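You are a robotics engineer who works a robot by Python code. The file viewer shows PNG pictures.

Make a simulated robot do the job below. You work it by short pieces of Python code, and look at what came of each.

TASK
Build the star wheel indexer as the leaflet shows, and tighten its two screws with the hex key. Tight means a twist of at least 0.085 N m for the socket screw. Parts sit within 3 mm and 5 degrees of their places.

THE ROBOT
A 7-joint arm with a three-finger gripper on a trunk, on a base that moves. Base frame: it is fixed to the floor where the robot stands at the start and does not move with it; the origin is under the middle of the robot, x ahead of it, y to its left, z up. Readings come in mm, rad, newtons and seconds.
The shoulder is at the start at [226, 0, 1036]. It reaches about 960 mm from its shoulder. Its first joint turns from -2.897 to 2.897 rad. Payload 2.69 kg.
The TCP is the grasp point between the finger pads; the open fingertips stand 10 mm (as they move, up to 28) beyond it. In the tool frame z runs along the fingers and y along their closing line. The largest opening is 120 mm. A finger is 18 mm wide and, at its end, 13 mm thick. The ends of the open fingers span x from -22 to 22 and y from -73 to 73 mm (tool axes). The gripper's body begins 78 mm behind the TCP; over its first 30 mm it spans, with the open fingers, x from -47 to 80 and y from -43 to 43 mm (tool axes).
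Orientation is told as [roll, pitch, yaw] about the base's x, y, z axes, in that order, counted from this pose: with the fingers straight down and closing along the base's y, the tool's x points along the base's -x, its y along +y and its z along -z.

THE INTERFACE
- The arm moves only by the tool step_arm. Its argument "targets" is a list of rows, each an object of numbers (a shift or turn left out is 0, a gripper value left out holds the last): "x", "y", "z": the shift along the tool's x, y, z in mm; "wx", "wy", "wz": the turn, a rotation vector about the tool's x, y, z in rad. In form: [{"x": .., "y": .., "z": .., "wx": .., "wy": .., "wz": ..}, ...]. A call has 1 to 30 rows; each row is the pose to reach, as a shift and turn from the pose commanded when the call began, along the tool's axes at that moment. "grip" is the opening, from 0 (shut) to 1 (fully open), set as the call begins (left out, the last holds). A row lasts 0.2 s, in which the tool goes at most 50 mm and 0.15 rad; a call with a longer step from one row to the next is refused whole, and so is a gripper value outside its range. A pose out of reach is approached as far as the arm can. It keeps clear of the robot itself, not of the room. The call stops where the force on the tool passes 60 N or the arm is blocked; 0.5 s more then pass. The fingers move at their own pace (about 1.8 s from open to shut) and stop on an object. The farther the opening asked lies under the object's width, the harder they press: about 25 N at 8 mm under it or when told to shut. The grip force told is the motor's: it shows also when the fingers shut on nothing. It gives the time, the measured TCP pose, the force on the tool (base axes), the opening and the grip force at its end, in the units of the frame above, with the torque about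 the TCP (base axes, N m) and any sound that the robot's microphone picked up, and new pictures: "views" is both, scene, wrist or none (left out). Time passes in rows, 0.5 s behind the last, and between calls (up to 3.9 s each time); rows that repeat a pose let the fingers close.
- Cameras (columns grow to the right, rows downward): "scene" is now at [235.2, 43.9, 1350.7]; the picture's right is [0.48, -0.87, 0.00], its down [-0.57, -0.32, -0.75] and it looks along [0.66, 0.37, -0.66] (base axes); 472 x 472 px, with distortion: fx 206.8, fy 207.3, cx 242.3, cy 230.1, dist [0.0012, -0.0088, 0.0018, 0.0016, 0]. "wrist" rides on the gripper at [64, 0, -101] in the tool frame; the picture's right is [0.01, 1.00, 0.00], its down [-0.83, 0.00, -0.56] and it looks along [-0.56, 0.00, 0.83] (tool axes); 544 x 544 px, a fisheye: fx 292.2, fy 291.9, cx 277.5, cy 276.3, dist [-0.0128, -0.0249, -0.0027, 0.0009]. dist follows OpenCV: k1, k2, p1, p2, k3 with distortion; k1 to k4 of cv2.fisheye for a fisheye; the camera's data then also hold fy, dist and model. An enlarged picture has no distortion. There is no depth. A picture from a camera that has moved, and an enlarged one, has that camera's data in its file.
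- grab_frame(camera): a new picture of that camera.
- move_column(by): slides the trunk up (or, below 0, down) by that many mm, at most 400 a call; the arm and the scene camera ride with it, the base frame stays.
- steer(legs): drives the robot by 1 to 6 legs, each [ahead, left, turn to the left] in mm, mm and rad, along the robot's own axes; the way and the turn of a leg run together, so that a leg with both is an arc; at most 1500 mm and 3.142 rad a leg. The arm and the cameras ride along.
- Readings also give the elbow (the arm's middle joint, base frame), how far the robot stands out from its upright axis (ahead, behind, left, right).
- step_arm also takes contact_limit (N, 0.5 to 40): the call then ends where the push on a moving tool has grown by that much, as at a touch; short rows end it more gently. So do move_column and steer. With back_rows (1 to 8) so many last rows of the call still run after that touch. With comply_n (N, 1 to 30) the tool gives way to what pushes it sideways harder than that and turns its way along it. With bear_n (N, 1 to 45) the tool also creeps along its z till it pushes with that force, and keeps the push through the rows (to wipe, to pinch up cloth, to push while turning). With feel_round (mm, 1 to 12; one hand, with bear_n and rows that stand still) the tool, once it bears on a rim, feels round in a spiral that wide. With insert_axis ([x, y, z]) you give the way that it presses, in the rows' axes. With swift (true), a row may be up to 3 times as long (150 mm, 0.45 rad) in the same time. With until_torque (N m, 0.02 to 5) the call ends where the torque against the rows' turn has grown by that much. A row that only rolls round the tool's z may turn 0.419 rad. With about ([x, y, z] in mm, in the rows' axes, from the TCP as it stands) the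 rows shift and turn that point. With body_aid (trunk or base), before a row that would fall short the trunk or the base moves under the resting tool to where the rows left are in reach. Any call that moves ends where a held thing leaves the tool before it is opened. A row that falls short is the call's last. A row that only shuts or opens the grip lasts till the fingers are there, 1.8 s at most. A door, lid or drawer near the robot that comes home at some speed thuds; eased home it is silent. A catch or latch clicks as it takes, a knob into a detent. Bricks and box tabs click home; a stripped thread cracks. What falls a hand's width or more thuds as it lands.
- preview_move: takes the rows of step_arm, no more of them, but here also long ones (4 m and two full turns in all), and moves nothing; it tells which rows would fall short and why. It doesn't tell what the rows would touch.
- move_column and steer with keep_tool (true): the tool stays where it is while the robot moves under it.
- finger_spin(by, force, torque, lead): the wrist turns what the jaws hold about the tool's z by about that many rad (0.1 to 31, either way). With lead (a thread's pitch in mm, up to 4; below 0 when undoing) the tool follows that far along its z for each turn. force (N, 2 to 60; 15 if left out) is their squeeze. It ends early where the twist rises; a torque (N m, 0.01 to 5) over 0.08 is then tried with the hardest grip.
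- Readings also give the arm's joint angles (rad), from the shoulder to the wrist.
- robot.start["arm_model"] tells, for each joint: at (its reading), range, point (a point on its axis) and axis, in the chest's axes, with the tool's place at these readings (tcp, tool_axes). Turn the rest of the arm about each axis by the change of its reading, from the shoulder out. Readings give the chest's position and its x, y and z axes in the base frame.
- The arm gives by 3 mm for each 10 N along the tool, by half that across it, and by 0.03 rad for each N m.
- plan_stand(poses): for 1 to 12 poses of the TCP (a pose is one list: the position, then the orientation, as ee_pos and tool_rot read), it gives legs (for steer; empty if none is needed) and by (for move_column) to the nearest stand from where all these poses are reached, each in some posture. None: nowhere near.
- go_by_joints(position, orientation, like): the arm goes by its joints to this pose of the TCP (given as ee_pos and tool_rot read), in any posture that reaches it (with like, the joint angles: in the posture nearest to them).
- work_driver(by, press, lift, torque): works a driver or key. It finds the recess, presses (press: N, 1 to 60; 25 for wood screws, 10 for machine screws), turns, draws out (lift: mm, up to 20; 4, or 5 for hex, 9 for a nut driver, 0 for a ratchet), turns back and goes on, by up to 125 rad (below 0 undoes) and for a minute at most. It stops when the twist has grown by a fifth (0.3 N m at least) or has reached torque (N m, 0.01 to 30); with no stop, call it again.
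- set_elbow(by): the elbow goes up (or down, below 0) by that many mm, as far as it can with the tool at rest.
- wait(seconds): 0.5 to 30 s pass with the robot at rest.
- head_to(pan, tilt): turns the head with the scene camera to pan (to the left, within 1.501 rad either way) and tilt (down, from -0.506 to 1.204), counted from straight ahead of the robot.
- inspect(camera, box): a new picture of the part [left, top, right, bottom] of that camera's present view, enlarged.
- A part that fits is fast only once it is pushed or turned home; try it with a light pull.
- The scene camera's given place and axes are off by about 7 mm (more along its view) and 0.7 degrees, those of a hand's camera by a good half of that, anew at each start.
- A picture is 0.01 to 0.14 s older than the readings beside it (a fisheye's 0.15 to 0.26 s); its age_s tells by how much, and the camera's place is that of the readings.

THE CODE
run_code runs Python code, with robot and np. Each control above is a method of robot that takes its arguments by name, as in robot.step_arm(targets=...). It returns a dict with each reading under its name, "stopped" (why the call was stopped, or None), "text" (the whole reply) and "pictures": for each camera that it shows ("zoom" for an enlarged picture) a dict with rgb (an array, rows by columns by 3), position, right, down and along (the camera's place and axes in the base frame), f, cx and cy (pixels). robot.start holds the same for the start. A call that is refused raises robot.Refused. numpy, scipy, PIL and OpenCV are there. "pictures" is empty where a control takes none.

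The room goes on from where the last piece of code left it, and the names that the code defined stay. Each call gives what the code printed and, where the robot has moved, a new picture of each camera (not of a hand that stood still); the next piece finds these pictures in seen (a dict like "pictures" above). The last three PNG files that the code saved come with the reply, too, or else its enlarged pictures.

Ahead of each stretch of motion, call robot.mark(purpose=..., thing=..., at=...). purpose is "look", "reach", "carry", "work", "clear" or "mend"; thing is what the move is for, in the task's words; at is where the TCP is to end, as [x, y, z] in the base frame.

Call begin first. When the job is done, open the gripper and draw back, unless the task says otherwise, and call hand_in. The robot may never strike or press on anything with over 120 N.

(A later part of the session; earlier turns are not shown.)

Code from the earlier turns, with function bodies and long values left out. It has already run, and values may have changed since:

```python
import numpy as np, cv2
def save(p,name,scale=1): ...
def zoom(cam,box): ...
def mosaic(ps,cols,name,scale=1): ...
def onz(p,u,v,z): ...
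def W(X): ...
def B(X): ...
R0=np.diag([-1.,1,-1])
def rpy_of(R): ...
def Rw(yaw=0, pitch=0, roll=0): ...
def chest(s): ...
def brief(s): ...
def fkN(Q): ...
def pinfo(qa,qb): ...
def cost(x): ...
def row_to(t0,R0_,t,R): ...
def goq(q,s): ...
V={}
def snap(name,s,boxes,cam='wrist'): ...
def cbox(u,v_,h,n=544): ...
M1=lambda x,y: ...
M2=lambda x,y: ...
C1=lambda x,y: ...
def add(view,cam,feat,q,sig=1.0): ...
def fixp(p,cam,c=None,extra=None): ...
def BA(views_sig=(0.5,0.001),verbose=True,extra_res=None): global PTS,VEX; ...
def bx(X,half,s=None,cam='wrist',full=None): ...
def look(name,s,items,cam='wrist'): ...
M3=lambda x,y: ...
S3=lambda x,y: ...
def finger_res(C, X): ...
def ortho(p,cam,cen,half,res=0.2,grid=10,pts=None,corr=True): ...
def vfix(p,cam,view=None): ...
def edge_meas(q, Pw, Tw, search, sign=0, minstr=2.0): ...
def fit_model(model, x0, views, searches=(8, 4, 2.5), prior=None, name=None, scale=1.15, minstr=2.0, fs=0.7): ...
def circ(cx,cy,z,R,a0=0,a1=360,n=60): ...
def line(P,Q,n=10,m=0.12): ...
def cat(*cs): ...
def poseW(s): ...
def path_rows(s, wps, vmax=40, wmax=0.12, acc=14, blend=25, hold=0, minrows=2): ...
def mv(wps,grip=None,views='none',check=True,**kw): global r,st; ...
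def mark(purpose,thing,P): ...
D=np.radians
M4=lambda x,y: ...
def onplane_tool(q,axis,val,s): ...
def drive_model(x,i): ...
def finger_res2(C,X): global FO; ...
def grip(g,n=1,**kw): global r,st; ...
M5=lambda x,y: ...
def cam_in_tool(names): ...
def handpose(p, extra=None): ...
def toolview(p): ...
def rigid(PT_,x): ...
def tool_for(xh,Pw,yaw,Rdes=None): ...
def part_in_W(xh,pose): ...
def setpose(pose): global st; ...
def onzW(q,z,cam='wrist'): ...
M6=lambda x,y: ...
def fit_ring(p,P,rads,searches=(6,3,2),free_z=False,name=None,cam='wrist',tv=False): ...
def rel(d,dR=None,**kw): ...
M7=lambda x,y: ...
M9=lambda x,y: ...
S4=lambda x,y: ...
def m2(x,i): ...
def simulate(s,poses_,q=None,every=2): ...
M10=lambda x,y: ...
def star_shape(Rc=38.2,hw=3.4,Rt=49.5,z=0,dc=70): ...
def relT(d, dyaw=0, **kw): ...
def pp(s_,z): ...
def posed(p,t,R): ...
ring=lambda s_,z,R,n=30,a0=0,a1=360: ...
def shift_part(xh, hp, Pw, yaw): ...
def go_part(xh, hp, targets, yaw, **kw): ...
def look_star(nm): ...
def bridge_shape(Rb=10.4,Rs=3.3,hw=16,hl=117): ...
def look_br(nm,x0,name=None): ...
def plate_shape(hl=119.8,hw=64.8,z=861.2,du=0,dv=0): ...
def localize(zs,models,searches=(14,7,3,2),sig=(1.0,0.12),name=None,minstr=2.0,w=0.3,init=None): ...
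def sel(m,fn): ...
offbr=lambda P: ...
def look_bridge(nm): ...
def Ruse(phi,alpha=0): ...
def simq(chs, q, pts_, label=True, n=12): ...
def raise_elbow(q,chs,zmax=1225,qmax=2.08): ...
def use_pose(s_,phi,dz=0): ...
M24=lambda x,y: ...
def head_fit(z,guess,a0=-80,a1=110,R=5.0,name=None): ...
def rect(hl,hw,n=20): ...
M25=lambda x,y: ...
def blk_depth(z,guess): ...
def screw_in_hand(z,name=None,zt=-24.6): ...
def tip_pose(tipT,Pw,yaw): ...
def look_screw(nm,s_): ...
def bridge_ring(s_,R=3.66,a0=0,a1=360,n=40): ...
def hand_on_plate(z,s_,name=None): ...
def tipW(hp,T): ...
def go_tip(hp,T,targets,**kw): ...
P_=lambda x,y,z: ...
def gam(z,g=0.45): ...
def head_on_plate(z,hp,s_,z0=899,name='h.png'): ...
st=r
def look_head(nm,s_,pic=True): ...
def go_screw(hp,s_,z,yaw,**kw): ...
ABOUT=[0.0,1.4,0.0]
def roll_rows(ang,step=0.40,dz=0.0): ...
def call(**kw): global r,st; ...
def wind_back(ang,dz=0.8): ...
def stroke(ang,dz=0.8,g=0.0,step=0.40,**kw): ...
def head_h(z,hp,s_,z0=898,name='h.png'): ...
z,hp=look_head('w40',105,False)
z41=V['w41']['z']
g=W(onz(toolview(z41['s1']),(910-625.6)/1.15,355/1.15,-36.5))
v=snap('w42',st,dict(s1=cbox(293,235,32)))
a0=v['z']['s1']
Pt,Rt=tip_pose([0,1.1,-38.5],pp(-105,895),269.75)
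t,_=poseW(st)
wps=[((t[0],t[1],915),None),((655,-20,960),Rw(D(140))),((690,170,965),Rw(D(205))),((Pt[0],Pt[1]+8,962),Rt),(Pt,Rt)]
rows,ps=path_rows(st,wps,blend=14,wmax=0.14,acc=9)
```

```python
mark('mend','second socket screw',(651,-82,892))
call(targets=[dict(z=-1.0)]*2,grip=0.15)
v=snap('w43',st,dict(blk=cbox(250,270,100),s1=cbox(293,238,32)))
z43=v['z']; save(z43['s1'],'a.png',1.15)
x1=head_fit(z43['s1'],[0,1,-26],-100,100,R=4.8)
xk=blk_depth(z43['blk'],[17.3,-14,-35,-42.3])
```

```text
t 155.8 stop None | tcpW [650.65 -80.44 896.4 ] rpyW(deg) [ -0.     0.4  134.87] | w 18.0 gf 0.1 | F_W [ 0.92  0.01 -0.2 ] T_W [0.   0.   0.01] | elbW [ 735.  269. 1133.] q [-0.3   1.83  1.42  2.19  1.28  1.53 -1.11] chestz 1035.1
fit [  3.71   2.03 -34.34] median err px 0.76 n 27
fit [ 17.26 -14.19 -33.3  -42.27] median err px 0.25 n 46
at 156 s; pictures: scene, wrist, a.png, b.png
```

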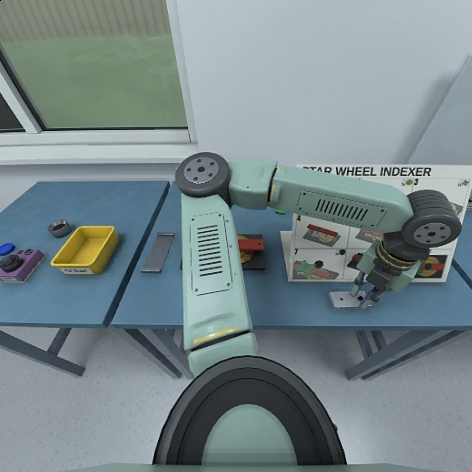

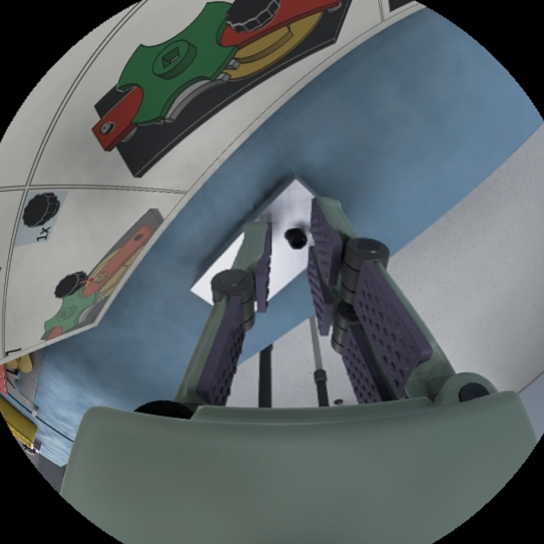

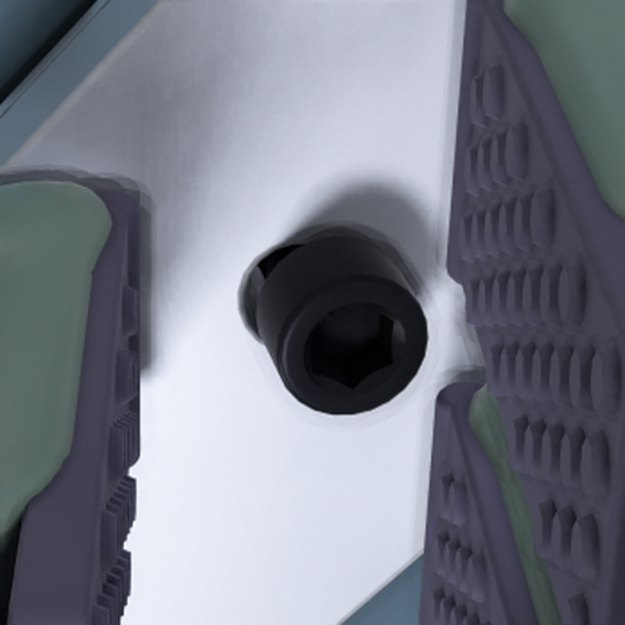

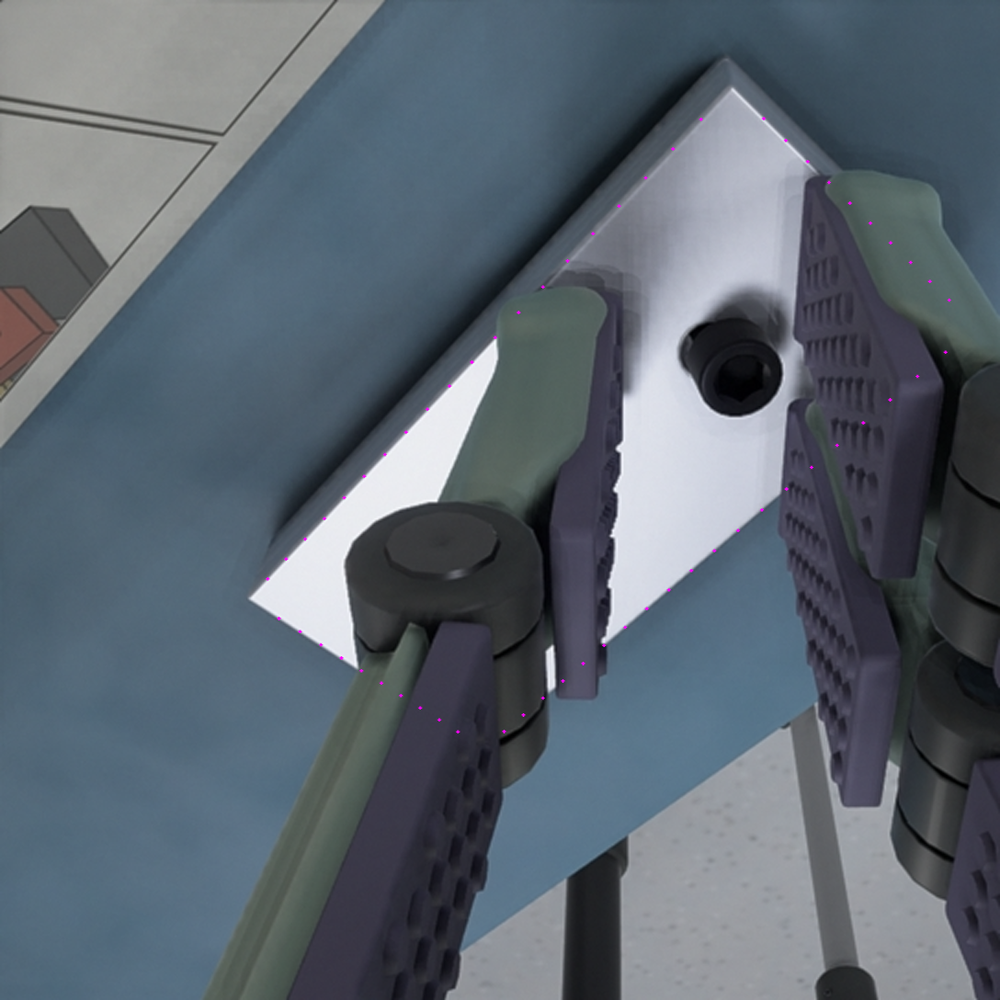

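```python
call(targets=[dict(z=k,y=0.15*k/3) for k in (1.2,2.4,3.0,3.0)])
v=snap('w44',st,dict(blk=cbox(250,270,100),s1=cbox(293,238,32)))
xk=blk_depth(v['z']['blk'],[17.3,-14.2,-30.3,-42.3])
```

```text
t 156.7 stop None | tcpW [652.79 -80.47 892.7 ] rpyW(deg) [  0.     0.4  134.99] | w 18.0 gf 0.1 | F_W [-0.16 -0.27 -0.3 ] T_W [-0.03  0.01  0.01] | elbW [ 737.  273. 1130.] q [-0.3   1.83  1.43  2.19  1.29  1.53 -1.11] chestz 1035.2
fit [ 17.68 -13.71 -30.34 -42.28] median err px 0.31 n 45
at 157 s; pictures: scene, wrist, b.png
```

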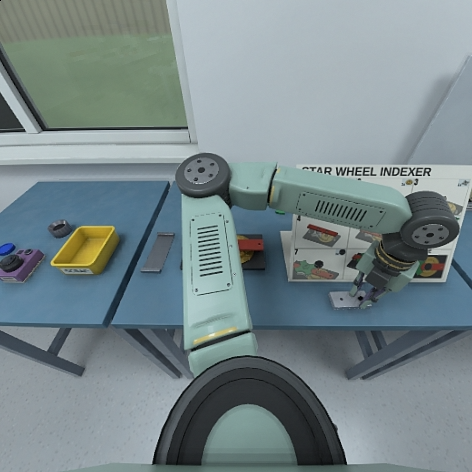

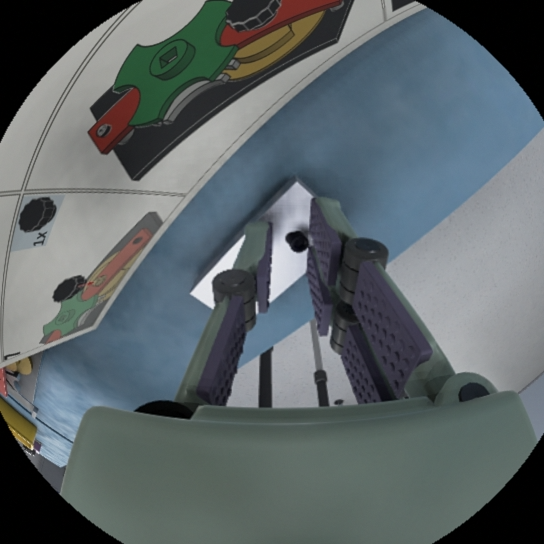

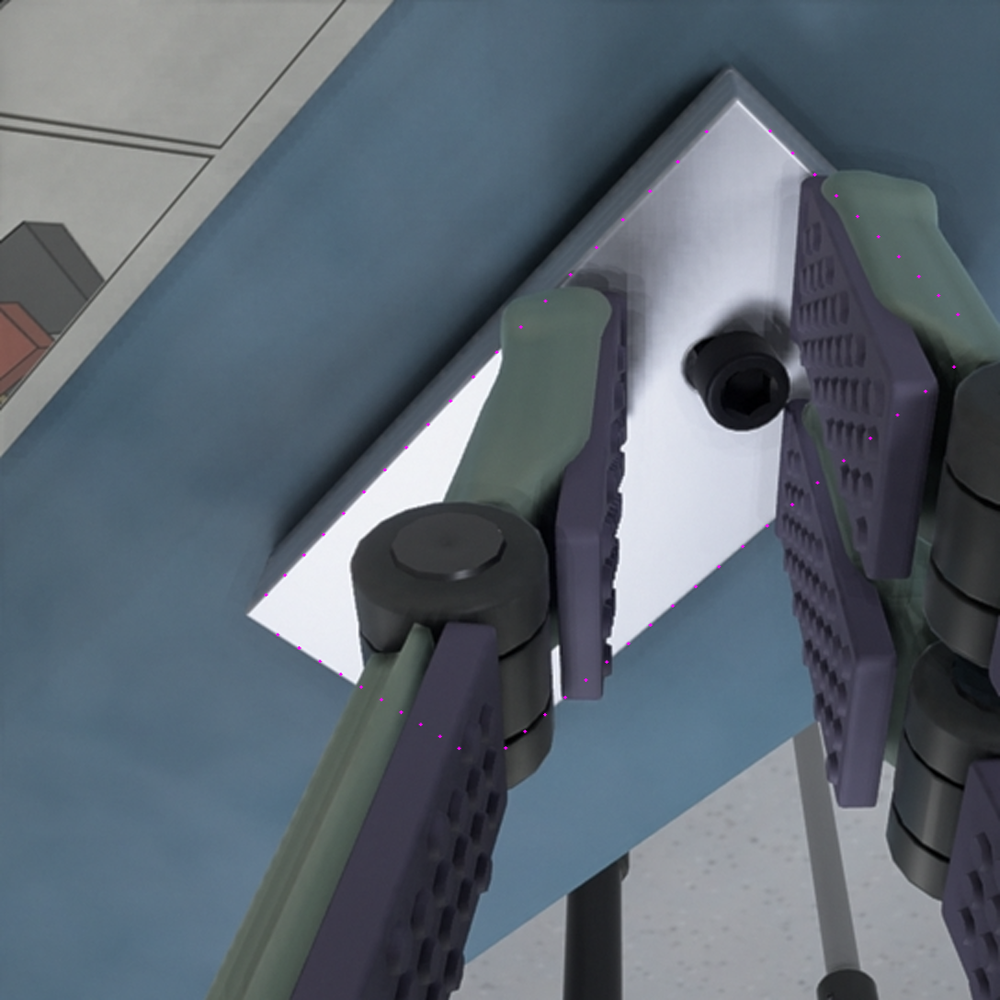

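```python
grip(0.022)
v=snap('w45',st,dict(s1=cbox(293,235,32)))
mosaic([gam(v['z']['s1'],0.6),gam(V['w28']['z']['s1'],0.6)],2,'a.png',1.15)
```

```text
t 157.5 stop None | tcpW [652.81 -80.37 893.  ] rpyW(deg) [  0.     0.4  134.99] | w 5.7 gf 9.5 | F_W [ 0.04 -0.31  0.4 ] T_W [0. 0. 0.] | elbW [ 737.  273. 1130.] q [-0.3   1.83  1.43  2.19  1.29  1.53 -1.11] chestz 1035.2
at 158 s; pictures: scene, wrist, a.png
```

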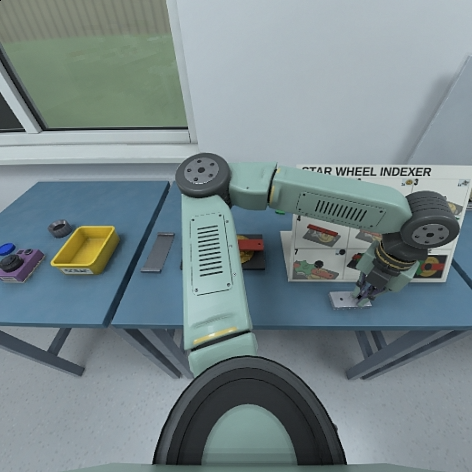

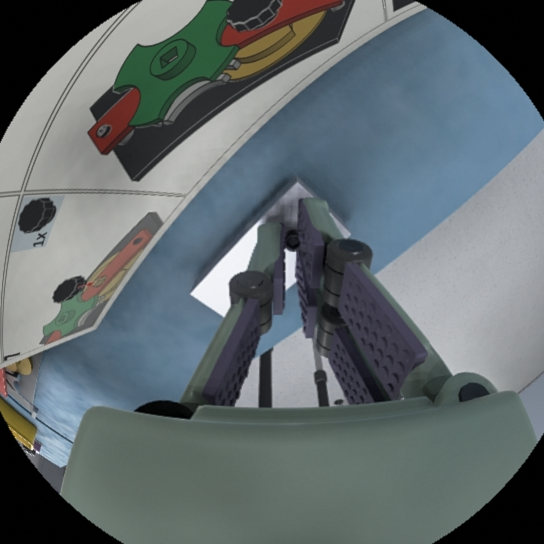

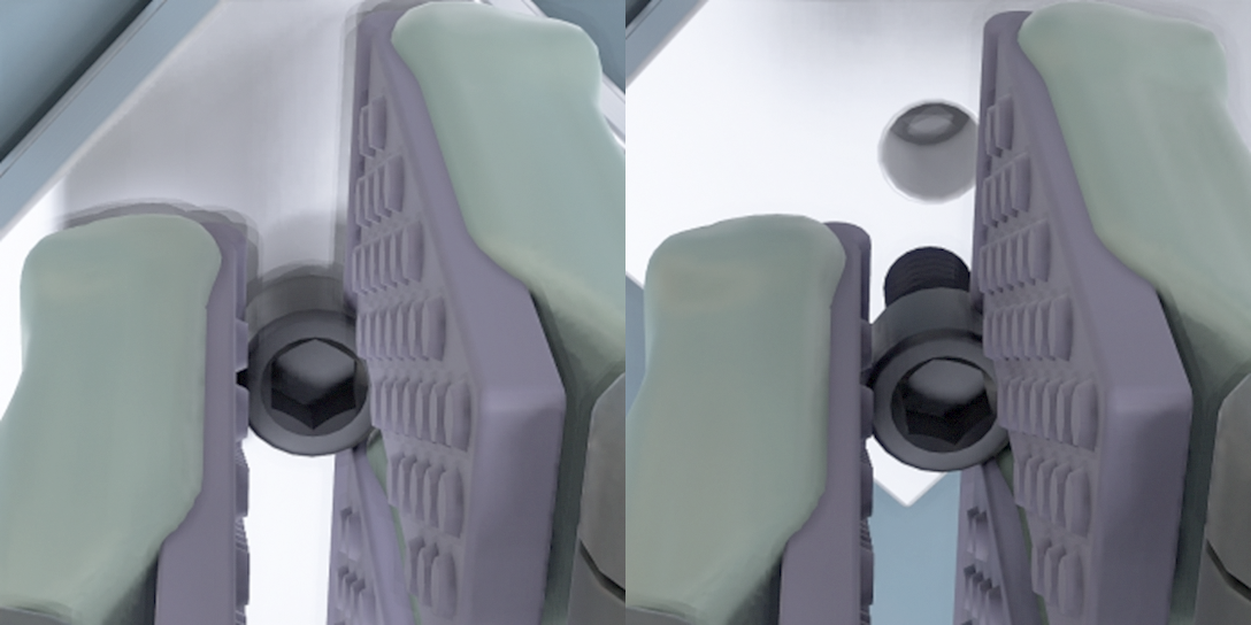

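```python
mark('carry','second socket screw',pp(-105,921))
rel((0,0,26),vmax=8,acc=4,contact_limit=8)
v=snap('w46',st,dict(s1=cbox(293,235,32)))
zs=zoom('scene',bx((651,-82,885),14,cam='scene'))
mosaic([gam(v['z']['s1'],0.6),gam(zs,0.7)],2,'a.png',1.15)
```

```text
t 159.2 stop None | tcpW [652.73 -80.76 918.4 ] rpyW(deg) [ -0.     0.4  134.87] | w 5.7 gf 9.5 | F_W [ 0.08 -0.12 -0.6 ] T_W [-0.01  0.01  0.03] | elbW [ 730.  274. 1142.] q [-0.3   1.86  1.38  2.17  1.23  1.56 -1.1 ] chestz 1035.2
at 159 s; pictures: scene, wrist, a.png
```

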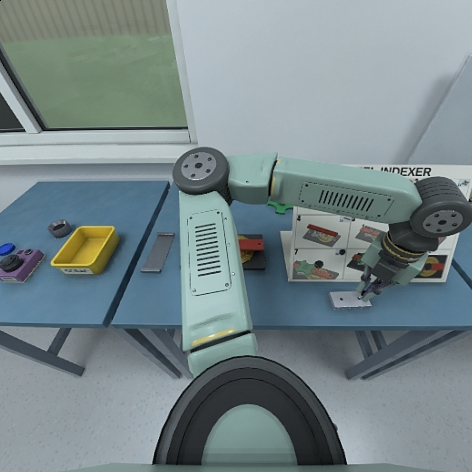

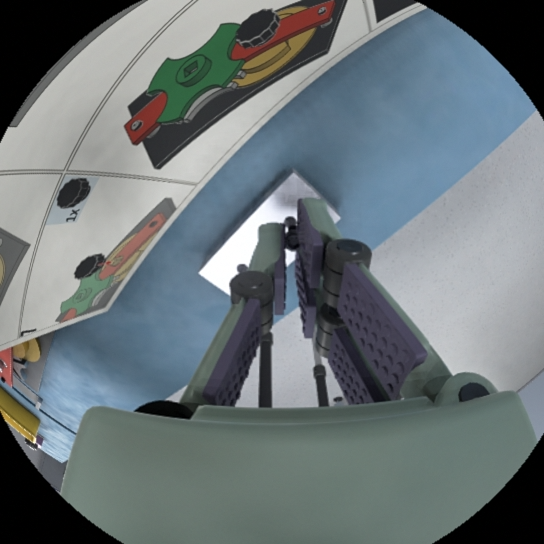

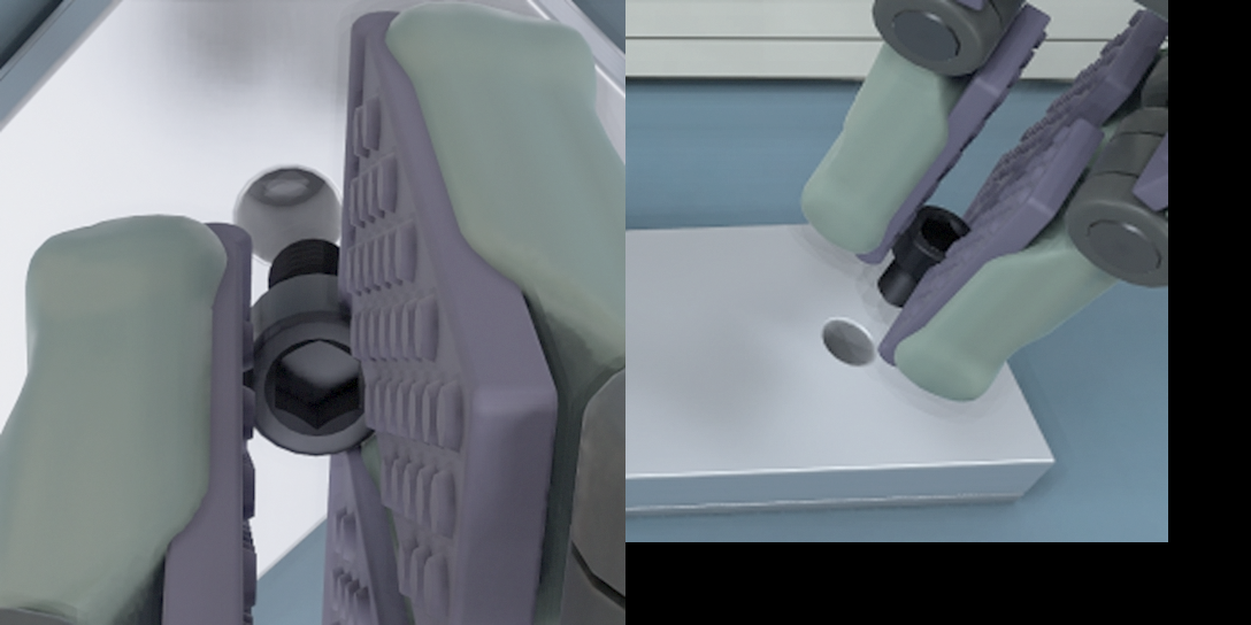

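```python
TIP2=np.array([0.5,1.15,-39.0])
Pt,Rt=tip_pose(TIP2,pp(-105,895),269.75)
wps=[((655,-20,960),Rw(D(140))),((690,180,965),Rw(D(205))),((Pt[0],Pt[1]+10,962),Rt),(Pt,Rt)]
mv(wps,blend=18,wmax=0.14,hold=2)
z47=look_screw('w47',-105)
hp=hand_on_plate(z47,-105,'b.png')
print(hp[0],np.degrees(rpy_of(hp[1])),'tip',tipW(hp,TIP2),'hole',pp(-105,881))
```

```text
t 164.1 stop None | tcpW [804.44 158.15 933.8 ] rpyW(deg) [ -0.29  -0.11 -90.07] | w 5.7 gf 9.3 | F_W [-0.86  0.28  0.3 ] T_W [ 0.03 -0.03  0.01] | elbW [ 608.  463. 1168.] q [-0.98  1.93  1.42  2.05  1.18  1.54 -2.65] chestz 1034.8
loc [ 0.31 -0.97 -0.56  0.11  0.5  -0.23] median px 0.29 196
[804.89 156.87 932.85] [  0.13  -0.03 -90.34] tip [806.13 156.34 893.86] hole [805.22 157.62 881.  ]
at 164 s; pictures: scene, wrist, a.png, b.png
```

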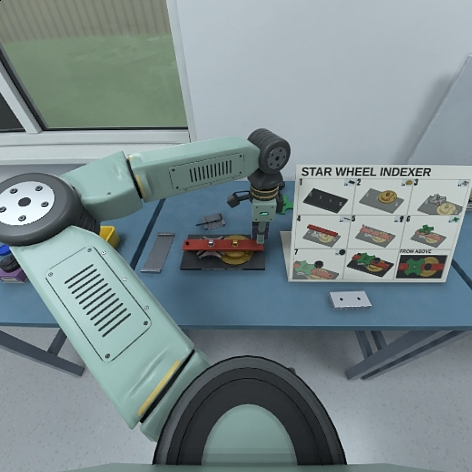

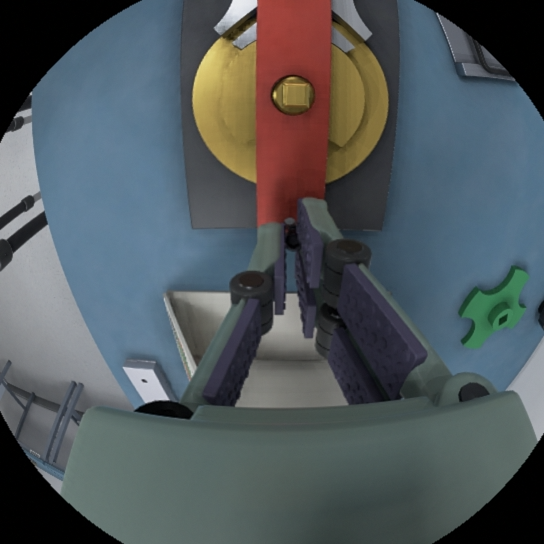

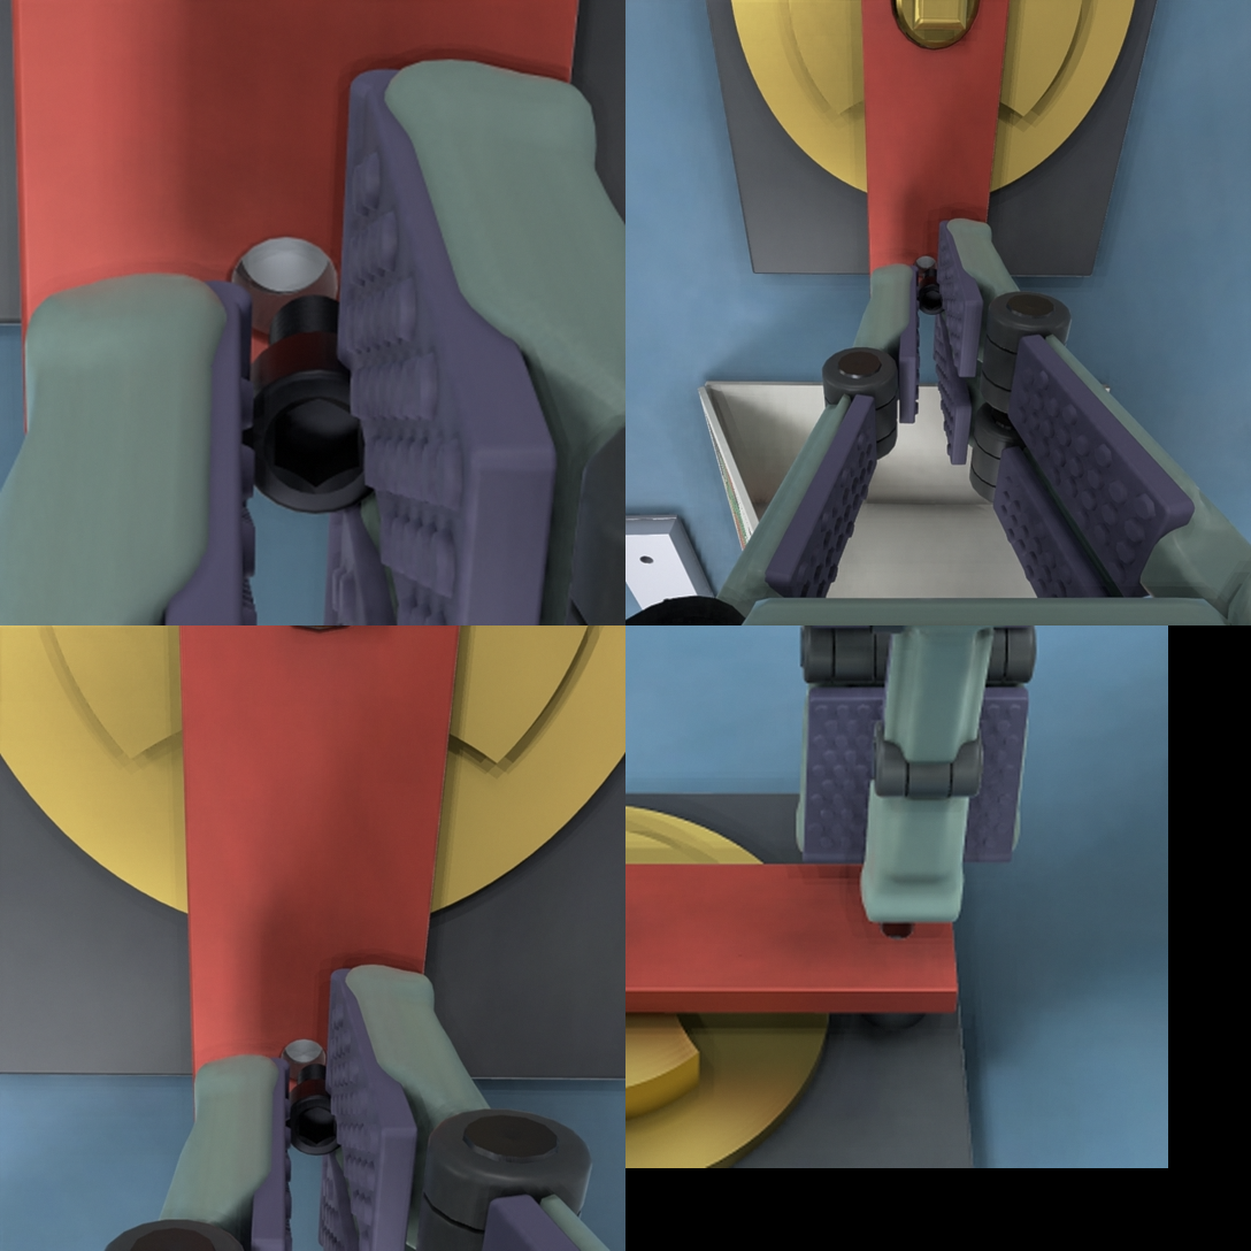

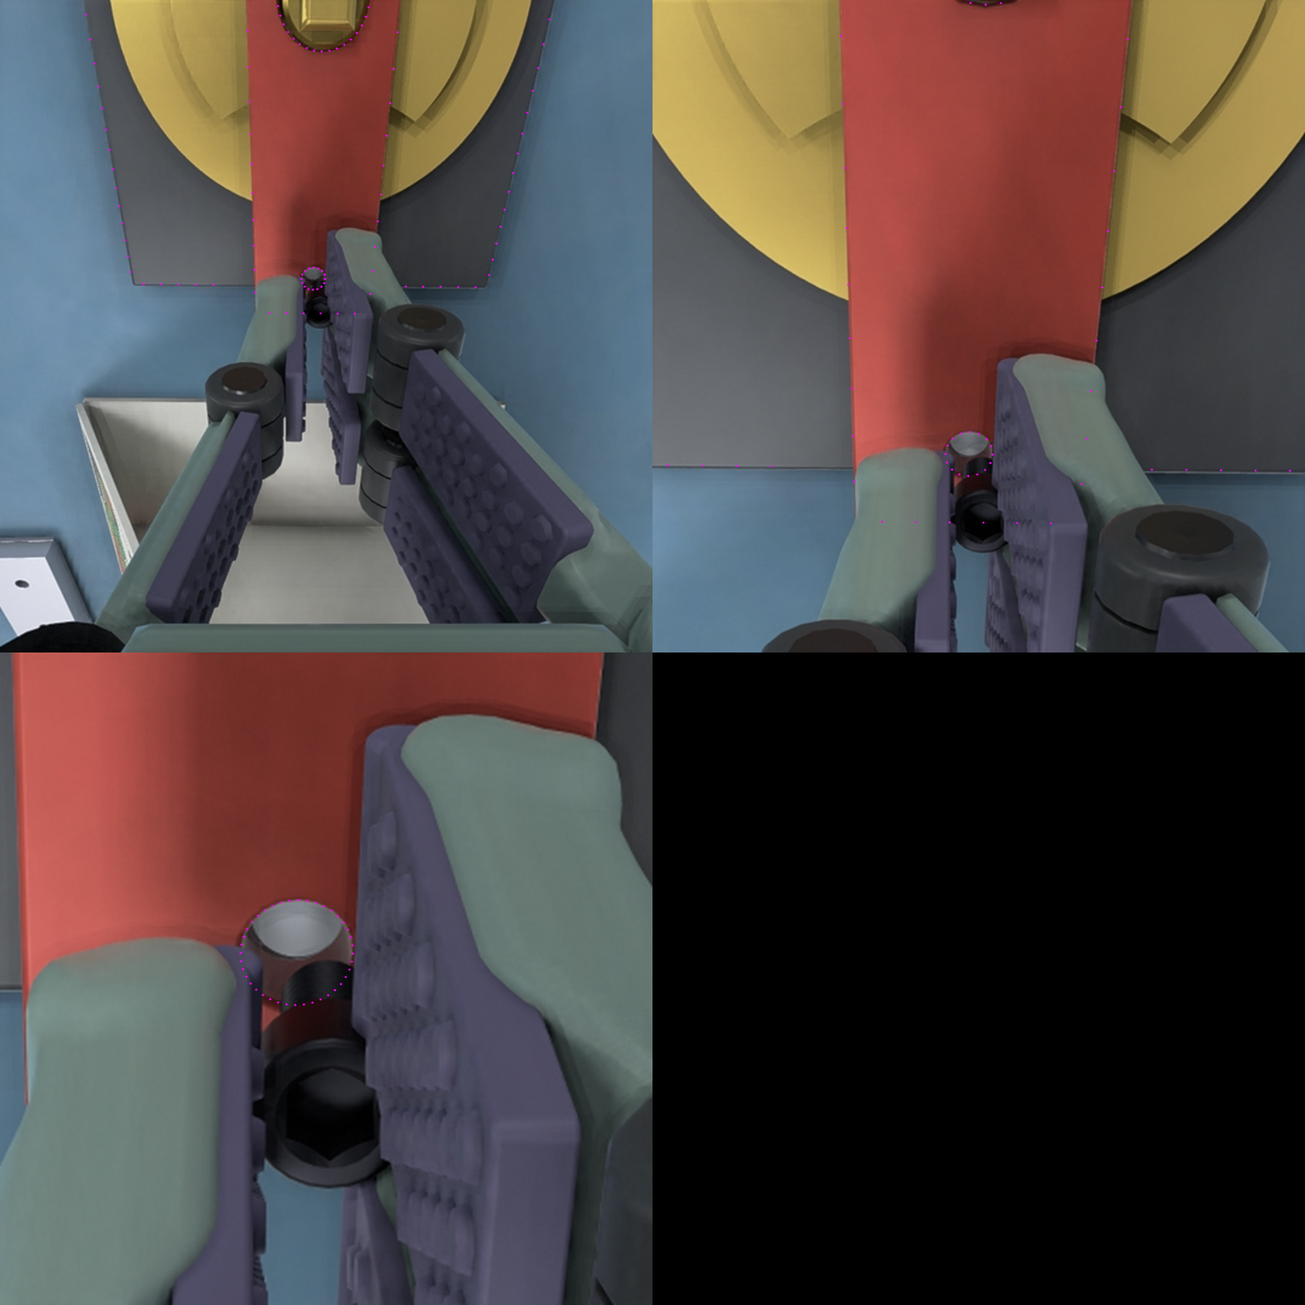

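```python
import inspect as _ins
brief(st)
print(hp,TIP2,ABOUT)
```

```text
t 164.1 stop None | tcpW [804.44 158.15 933.8 ] rpyW(deg) [ -0.29  -0.11 -90.07] | w 5.7 gf 9.3 | F_W [-0.86  0.28  0.3 ] T_W [ 0.03 -0.03  0.01] | elbW [ 608.  463. 1168.] q [-0.98  1.93  1.42  2.05  1.18  1.54 -2.65] chestz 1034.8
(array([804.89, 156.87, 932.85]), array([[ 0.01,  1.  ,  0.  ],
       [ 1.  , -0.01, -0.  ],
       [-0.  ,  0.  , -1.  ]])) [  0.5    1.15 -39.  ] [0.0, 1.4, 0.0]
at 164 s; pictures: none, as the robot has not moved
```

```python
mark('carry','second socket screw',pp(-105,921))
go_tip(hp,TIP2,[pp(-105,891.5)],vmax=2.5,acc=2.5,check=False)
z=look_screw('w48',-105); hp=hand_on_plate(z,-105); print(hp[0],tipW(hp,TIP2),pp(-105,891.5))
```

```text
t 165.1 stop None | tcpW [802.55 160.38 932.7 ] rpyW(deg) [ -0.17  -0.17 -90.18] | w 5.7 gf 9.2 | F_W [ 0.29 -0.57  0.4 ] T_W [ 0.01  0.05 -0.02] | elbW [ 605.  464. 1169.] q [-0.99  1.93  1.42  2.05  1.18  1.53 -2.65] chestz 1034.8
loc [-0.34 -1.55  0.05  0.14  0.74 -0.03] median px 0.46 194
[804.2  159.19 931.62] [805.36 158.53 892.62] [805.22 157.62 891.5 ]
at 165 s; pictures: scene, wrist, a.png
```

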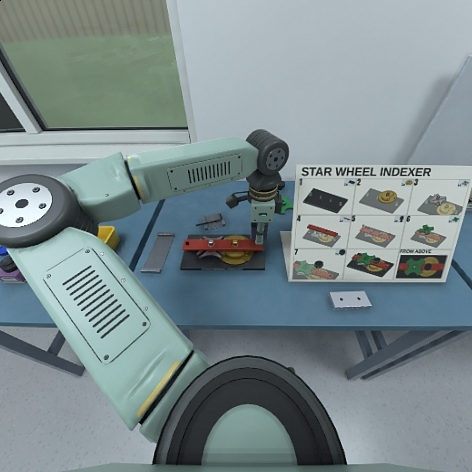

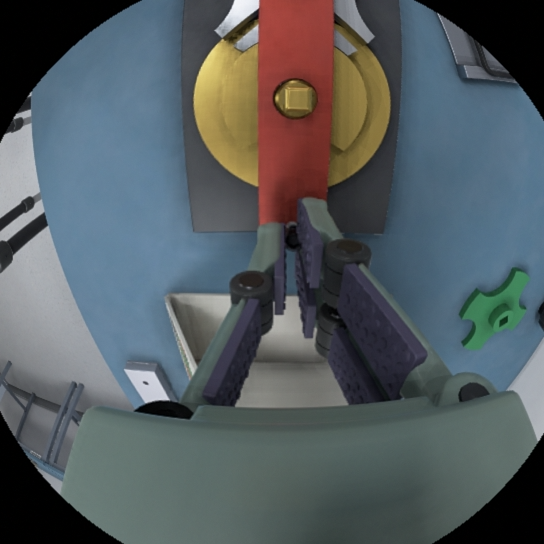

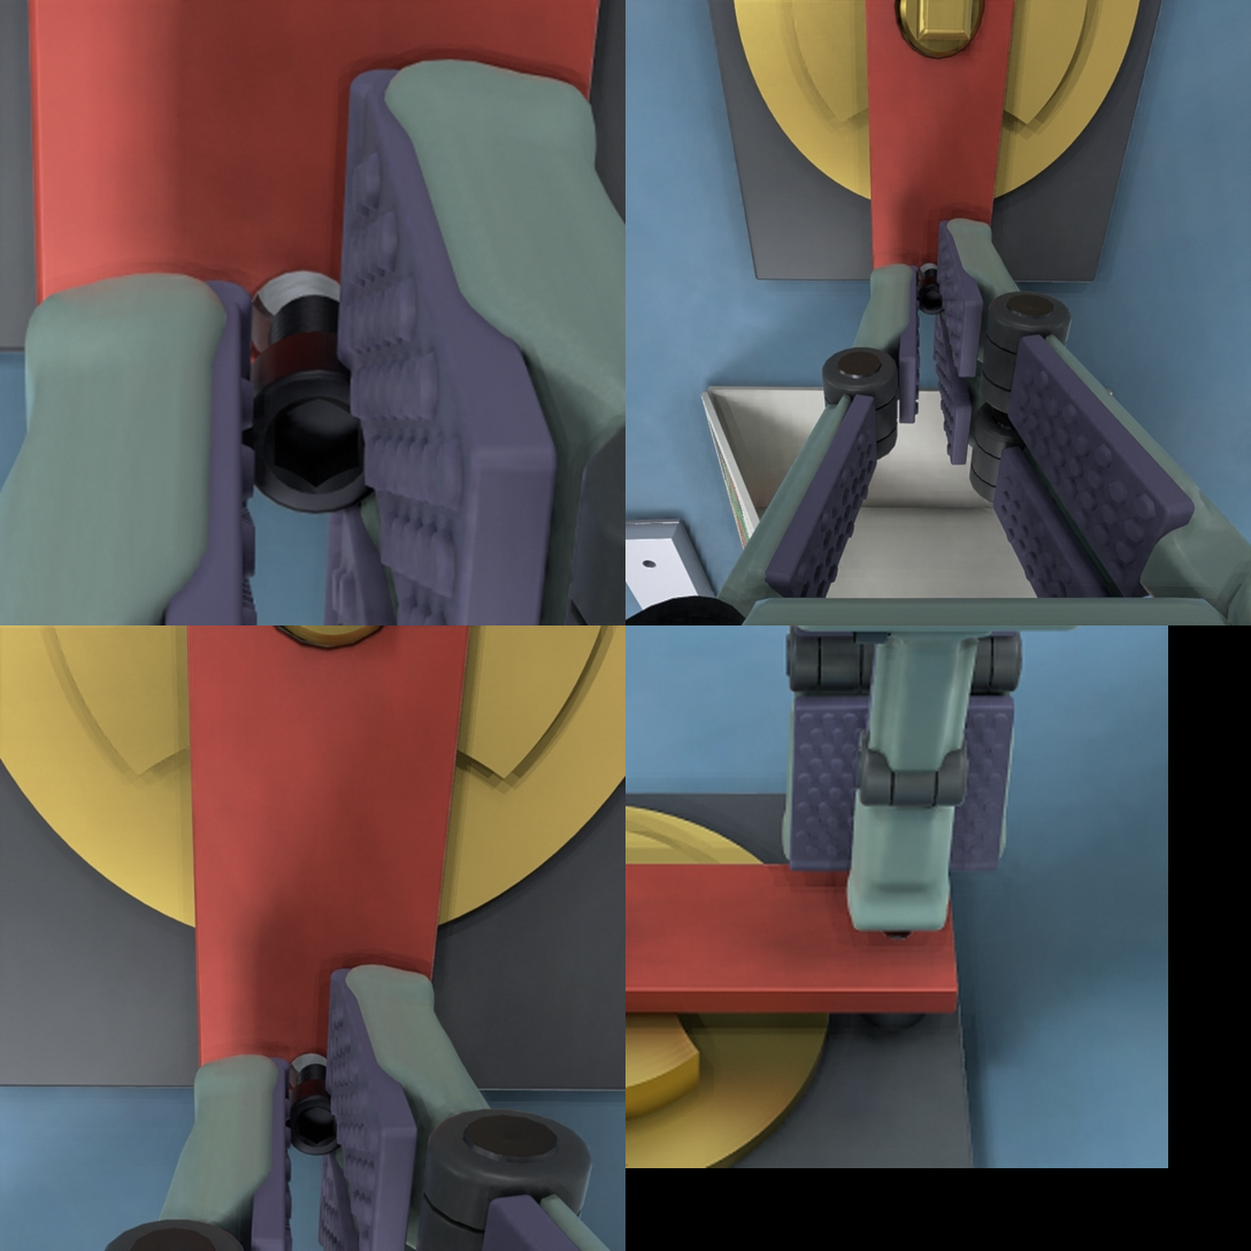

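```python
t,R=poseW(st)
mv([(t+np.array([-0.1,-0.7,-2.0]),R),(t+np.array([-0.1,-0.7,-12.0]),R)],vmax=1.3,acc=2,blend=1,contact_limit=3,check=False)
z=look_screw('w49',-105); hp=hand_on_plate(z,-105); print(hp[0],tipW(hp,TIP2),pp(-105,891.5))
```

```text
t 167.4 stop stopped in row 9: the force on the tool changed by as much as was asked; the commanded pose now lies on the row's line, as far along as the tool got | tcpW [802.84 158.79 923.9 ] rpyW(deg) [ -0.29  -0.11 -90.01] | w 5.7 gf 9.7 | F_W [ 0.15 -1.26 -0.3 ] T_W [-0.06 -0.03  0.03] | elbW [ 606.  463. 1162.] q [-0.99  1.92  1.43  2.06  1.19  1.52 -2.66] chestz 1034.8
  >> ["stopped in row 9: the force on the tool changed by as much as was asked; the commanded pose now lies on the row's line, as far along as the tool got"]
loc [-0.53 -1.04  0.38  0.1   0.51 -0.21] median px 0.31 191
[803.87 158.07 923.13] [805.2  157.4  884.14] [805.22 157.62 891.5 ]
at 167 s; pictures: scene, wrist, a.png
```

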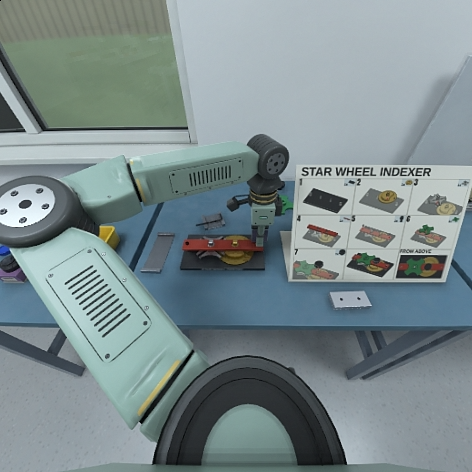

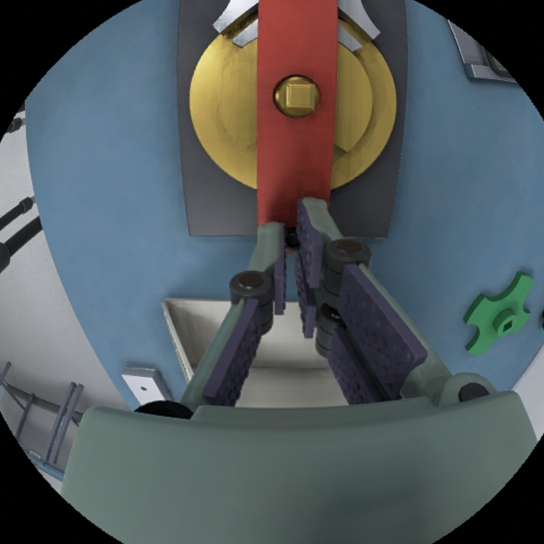

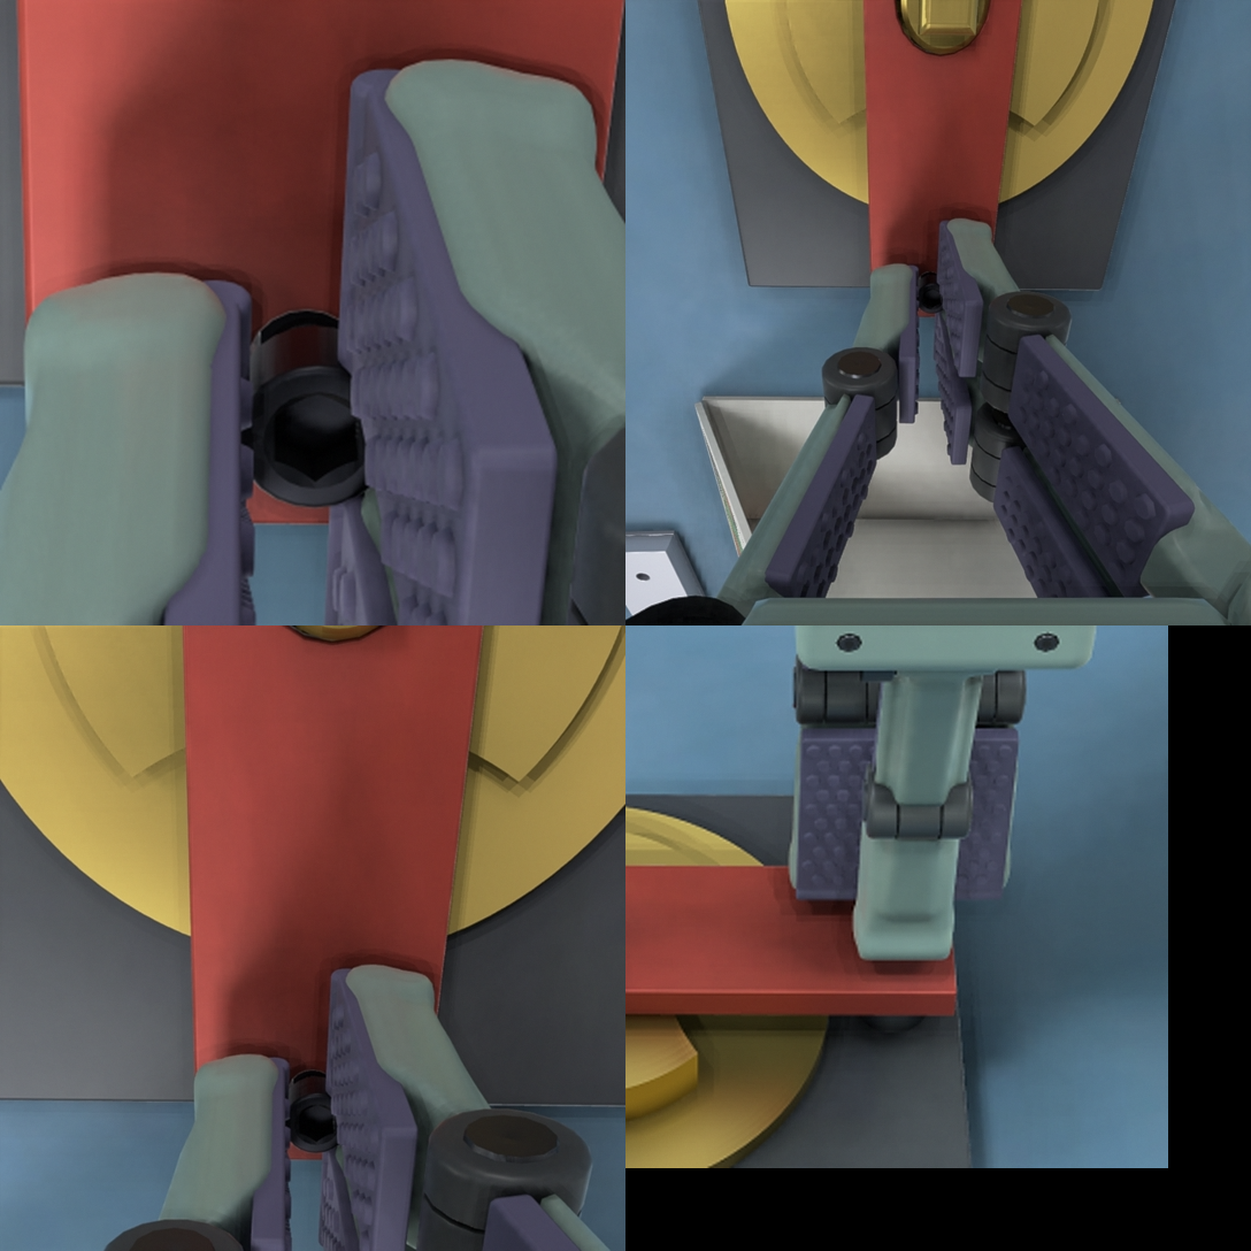

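```python
on,im=head_h(z['s1'],hp,-105,899,'h.png')
o=(pp(-105,888.95)-hp[0])@hp[1]@R0.T; print(o, (on-hp[0])@hp[1]@R0.T)
```

```text
fit [ -0.15 899.38] median err px 0.47 n 33
head top [805.37 157.64 899.38] gap 4.43
[  0.3    1.2  -34.18] [  0.32   1.4  -23.76]
at 167 s; pictures: h.png
```

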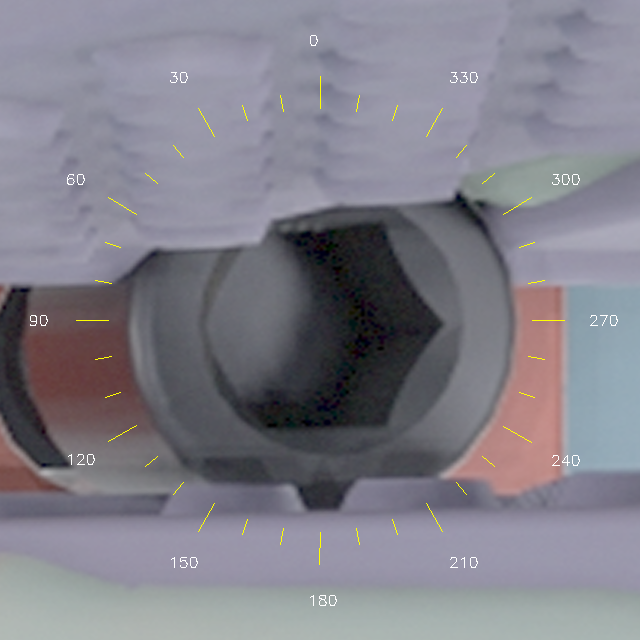

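```python
mark('work','second socket screw',pp(-105,922))
stroke(D(138),0.8,g=0.022)
TURN2=138
z,hp=look_head('w50',-105); on,im=head_h(z['s1'],hp,-105,899,'h.png')
```

```text
t 170.1 stop None | tcpW [805.62 160.87 923.2 ] rpyW(deg) [ -0.11   0.11 131.72] | w 5.7 gf 8.8 | F_W [ 4.21 -3.33  0.6 ] T_W [-0.08 -0.11  0.03] | elbW [ 626.  469. 1094.] q [-0.95  1.72  1.31  2.06  1.32  1.72 -0.3 ] chestz 1034.6
loc [ 0.52  0.17 -0.34  0.51  0.39  0.78] median px 0.52 257
tcp [806.55 157.9  922.24] rpy [  0.72  -0.66 132.38] hole in toolview [  0.31   0.75 -33.3 ]
fit [ -0.53 898.17] median err px 0.49 n 40
head top [804.89 157.21 898.17] gap 3.22
at 170 s; pictures: scene, wrist, a.png, h.png
```

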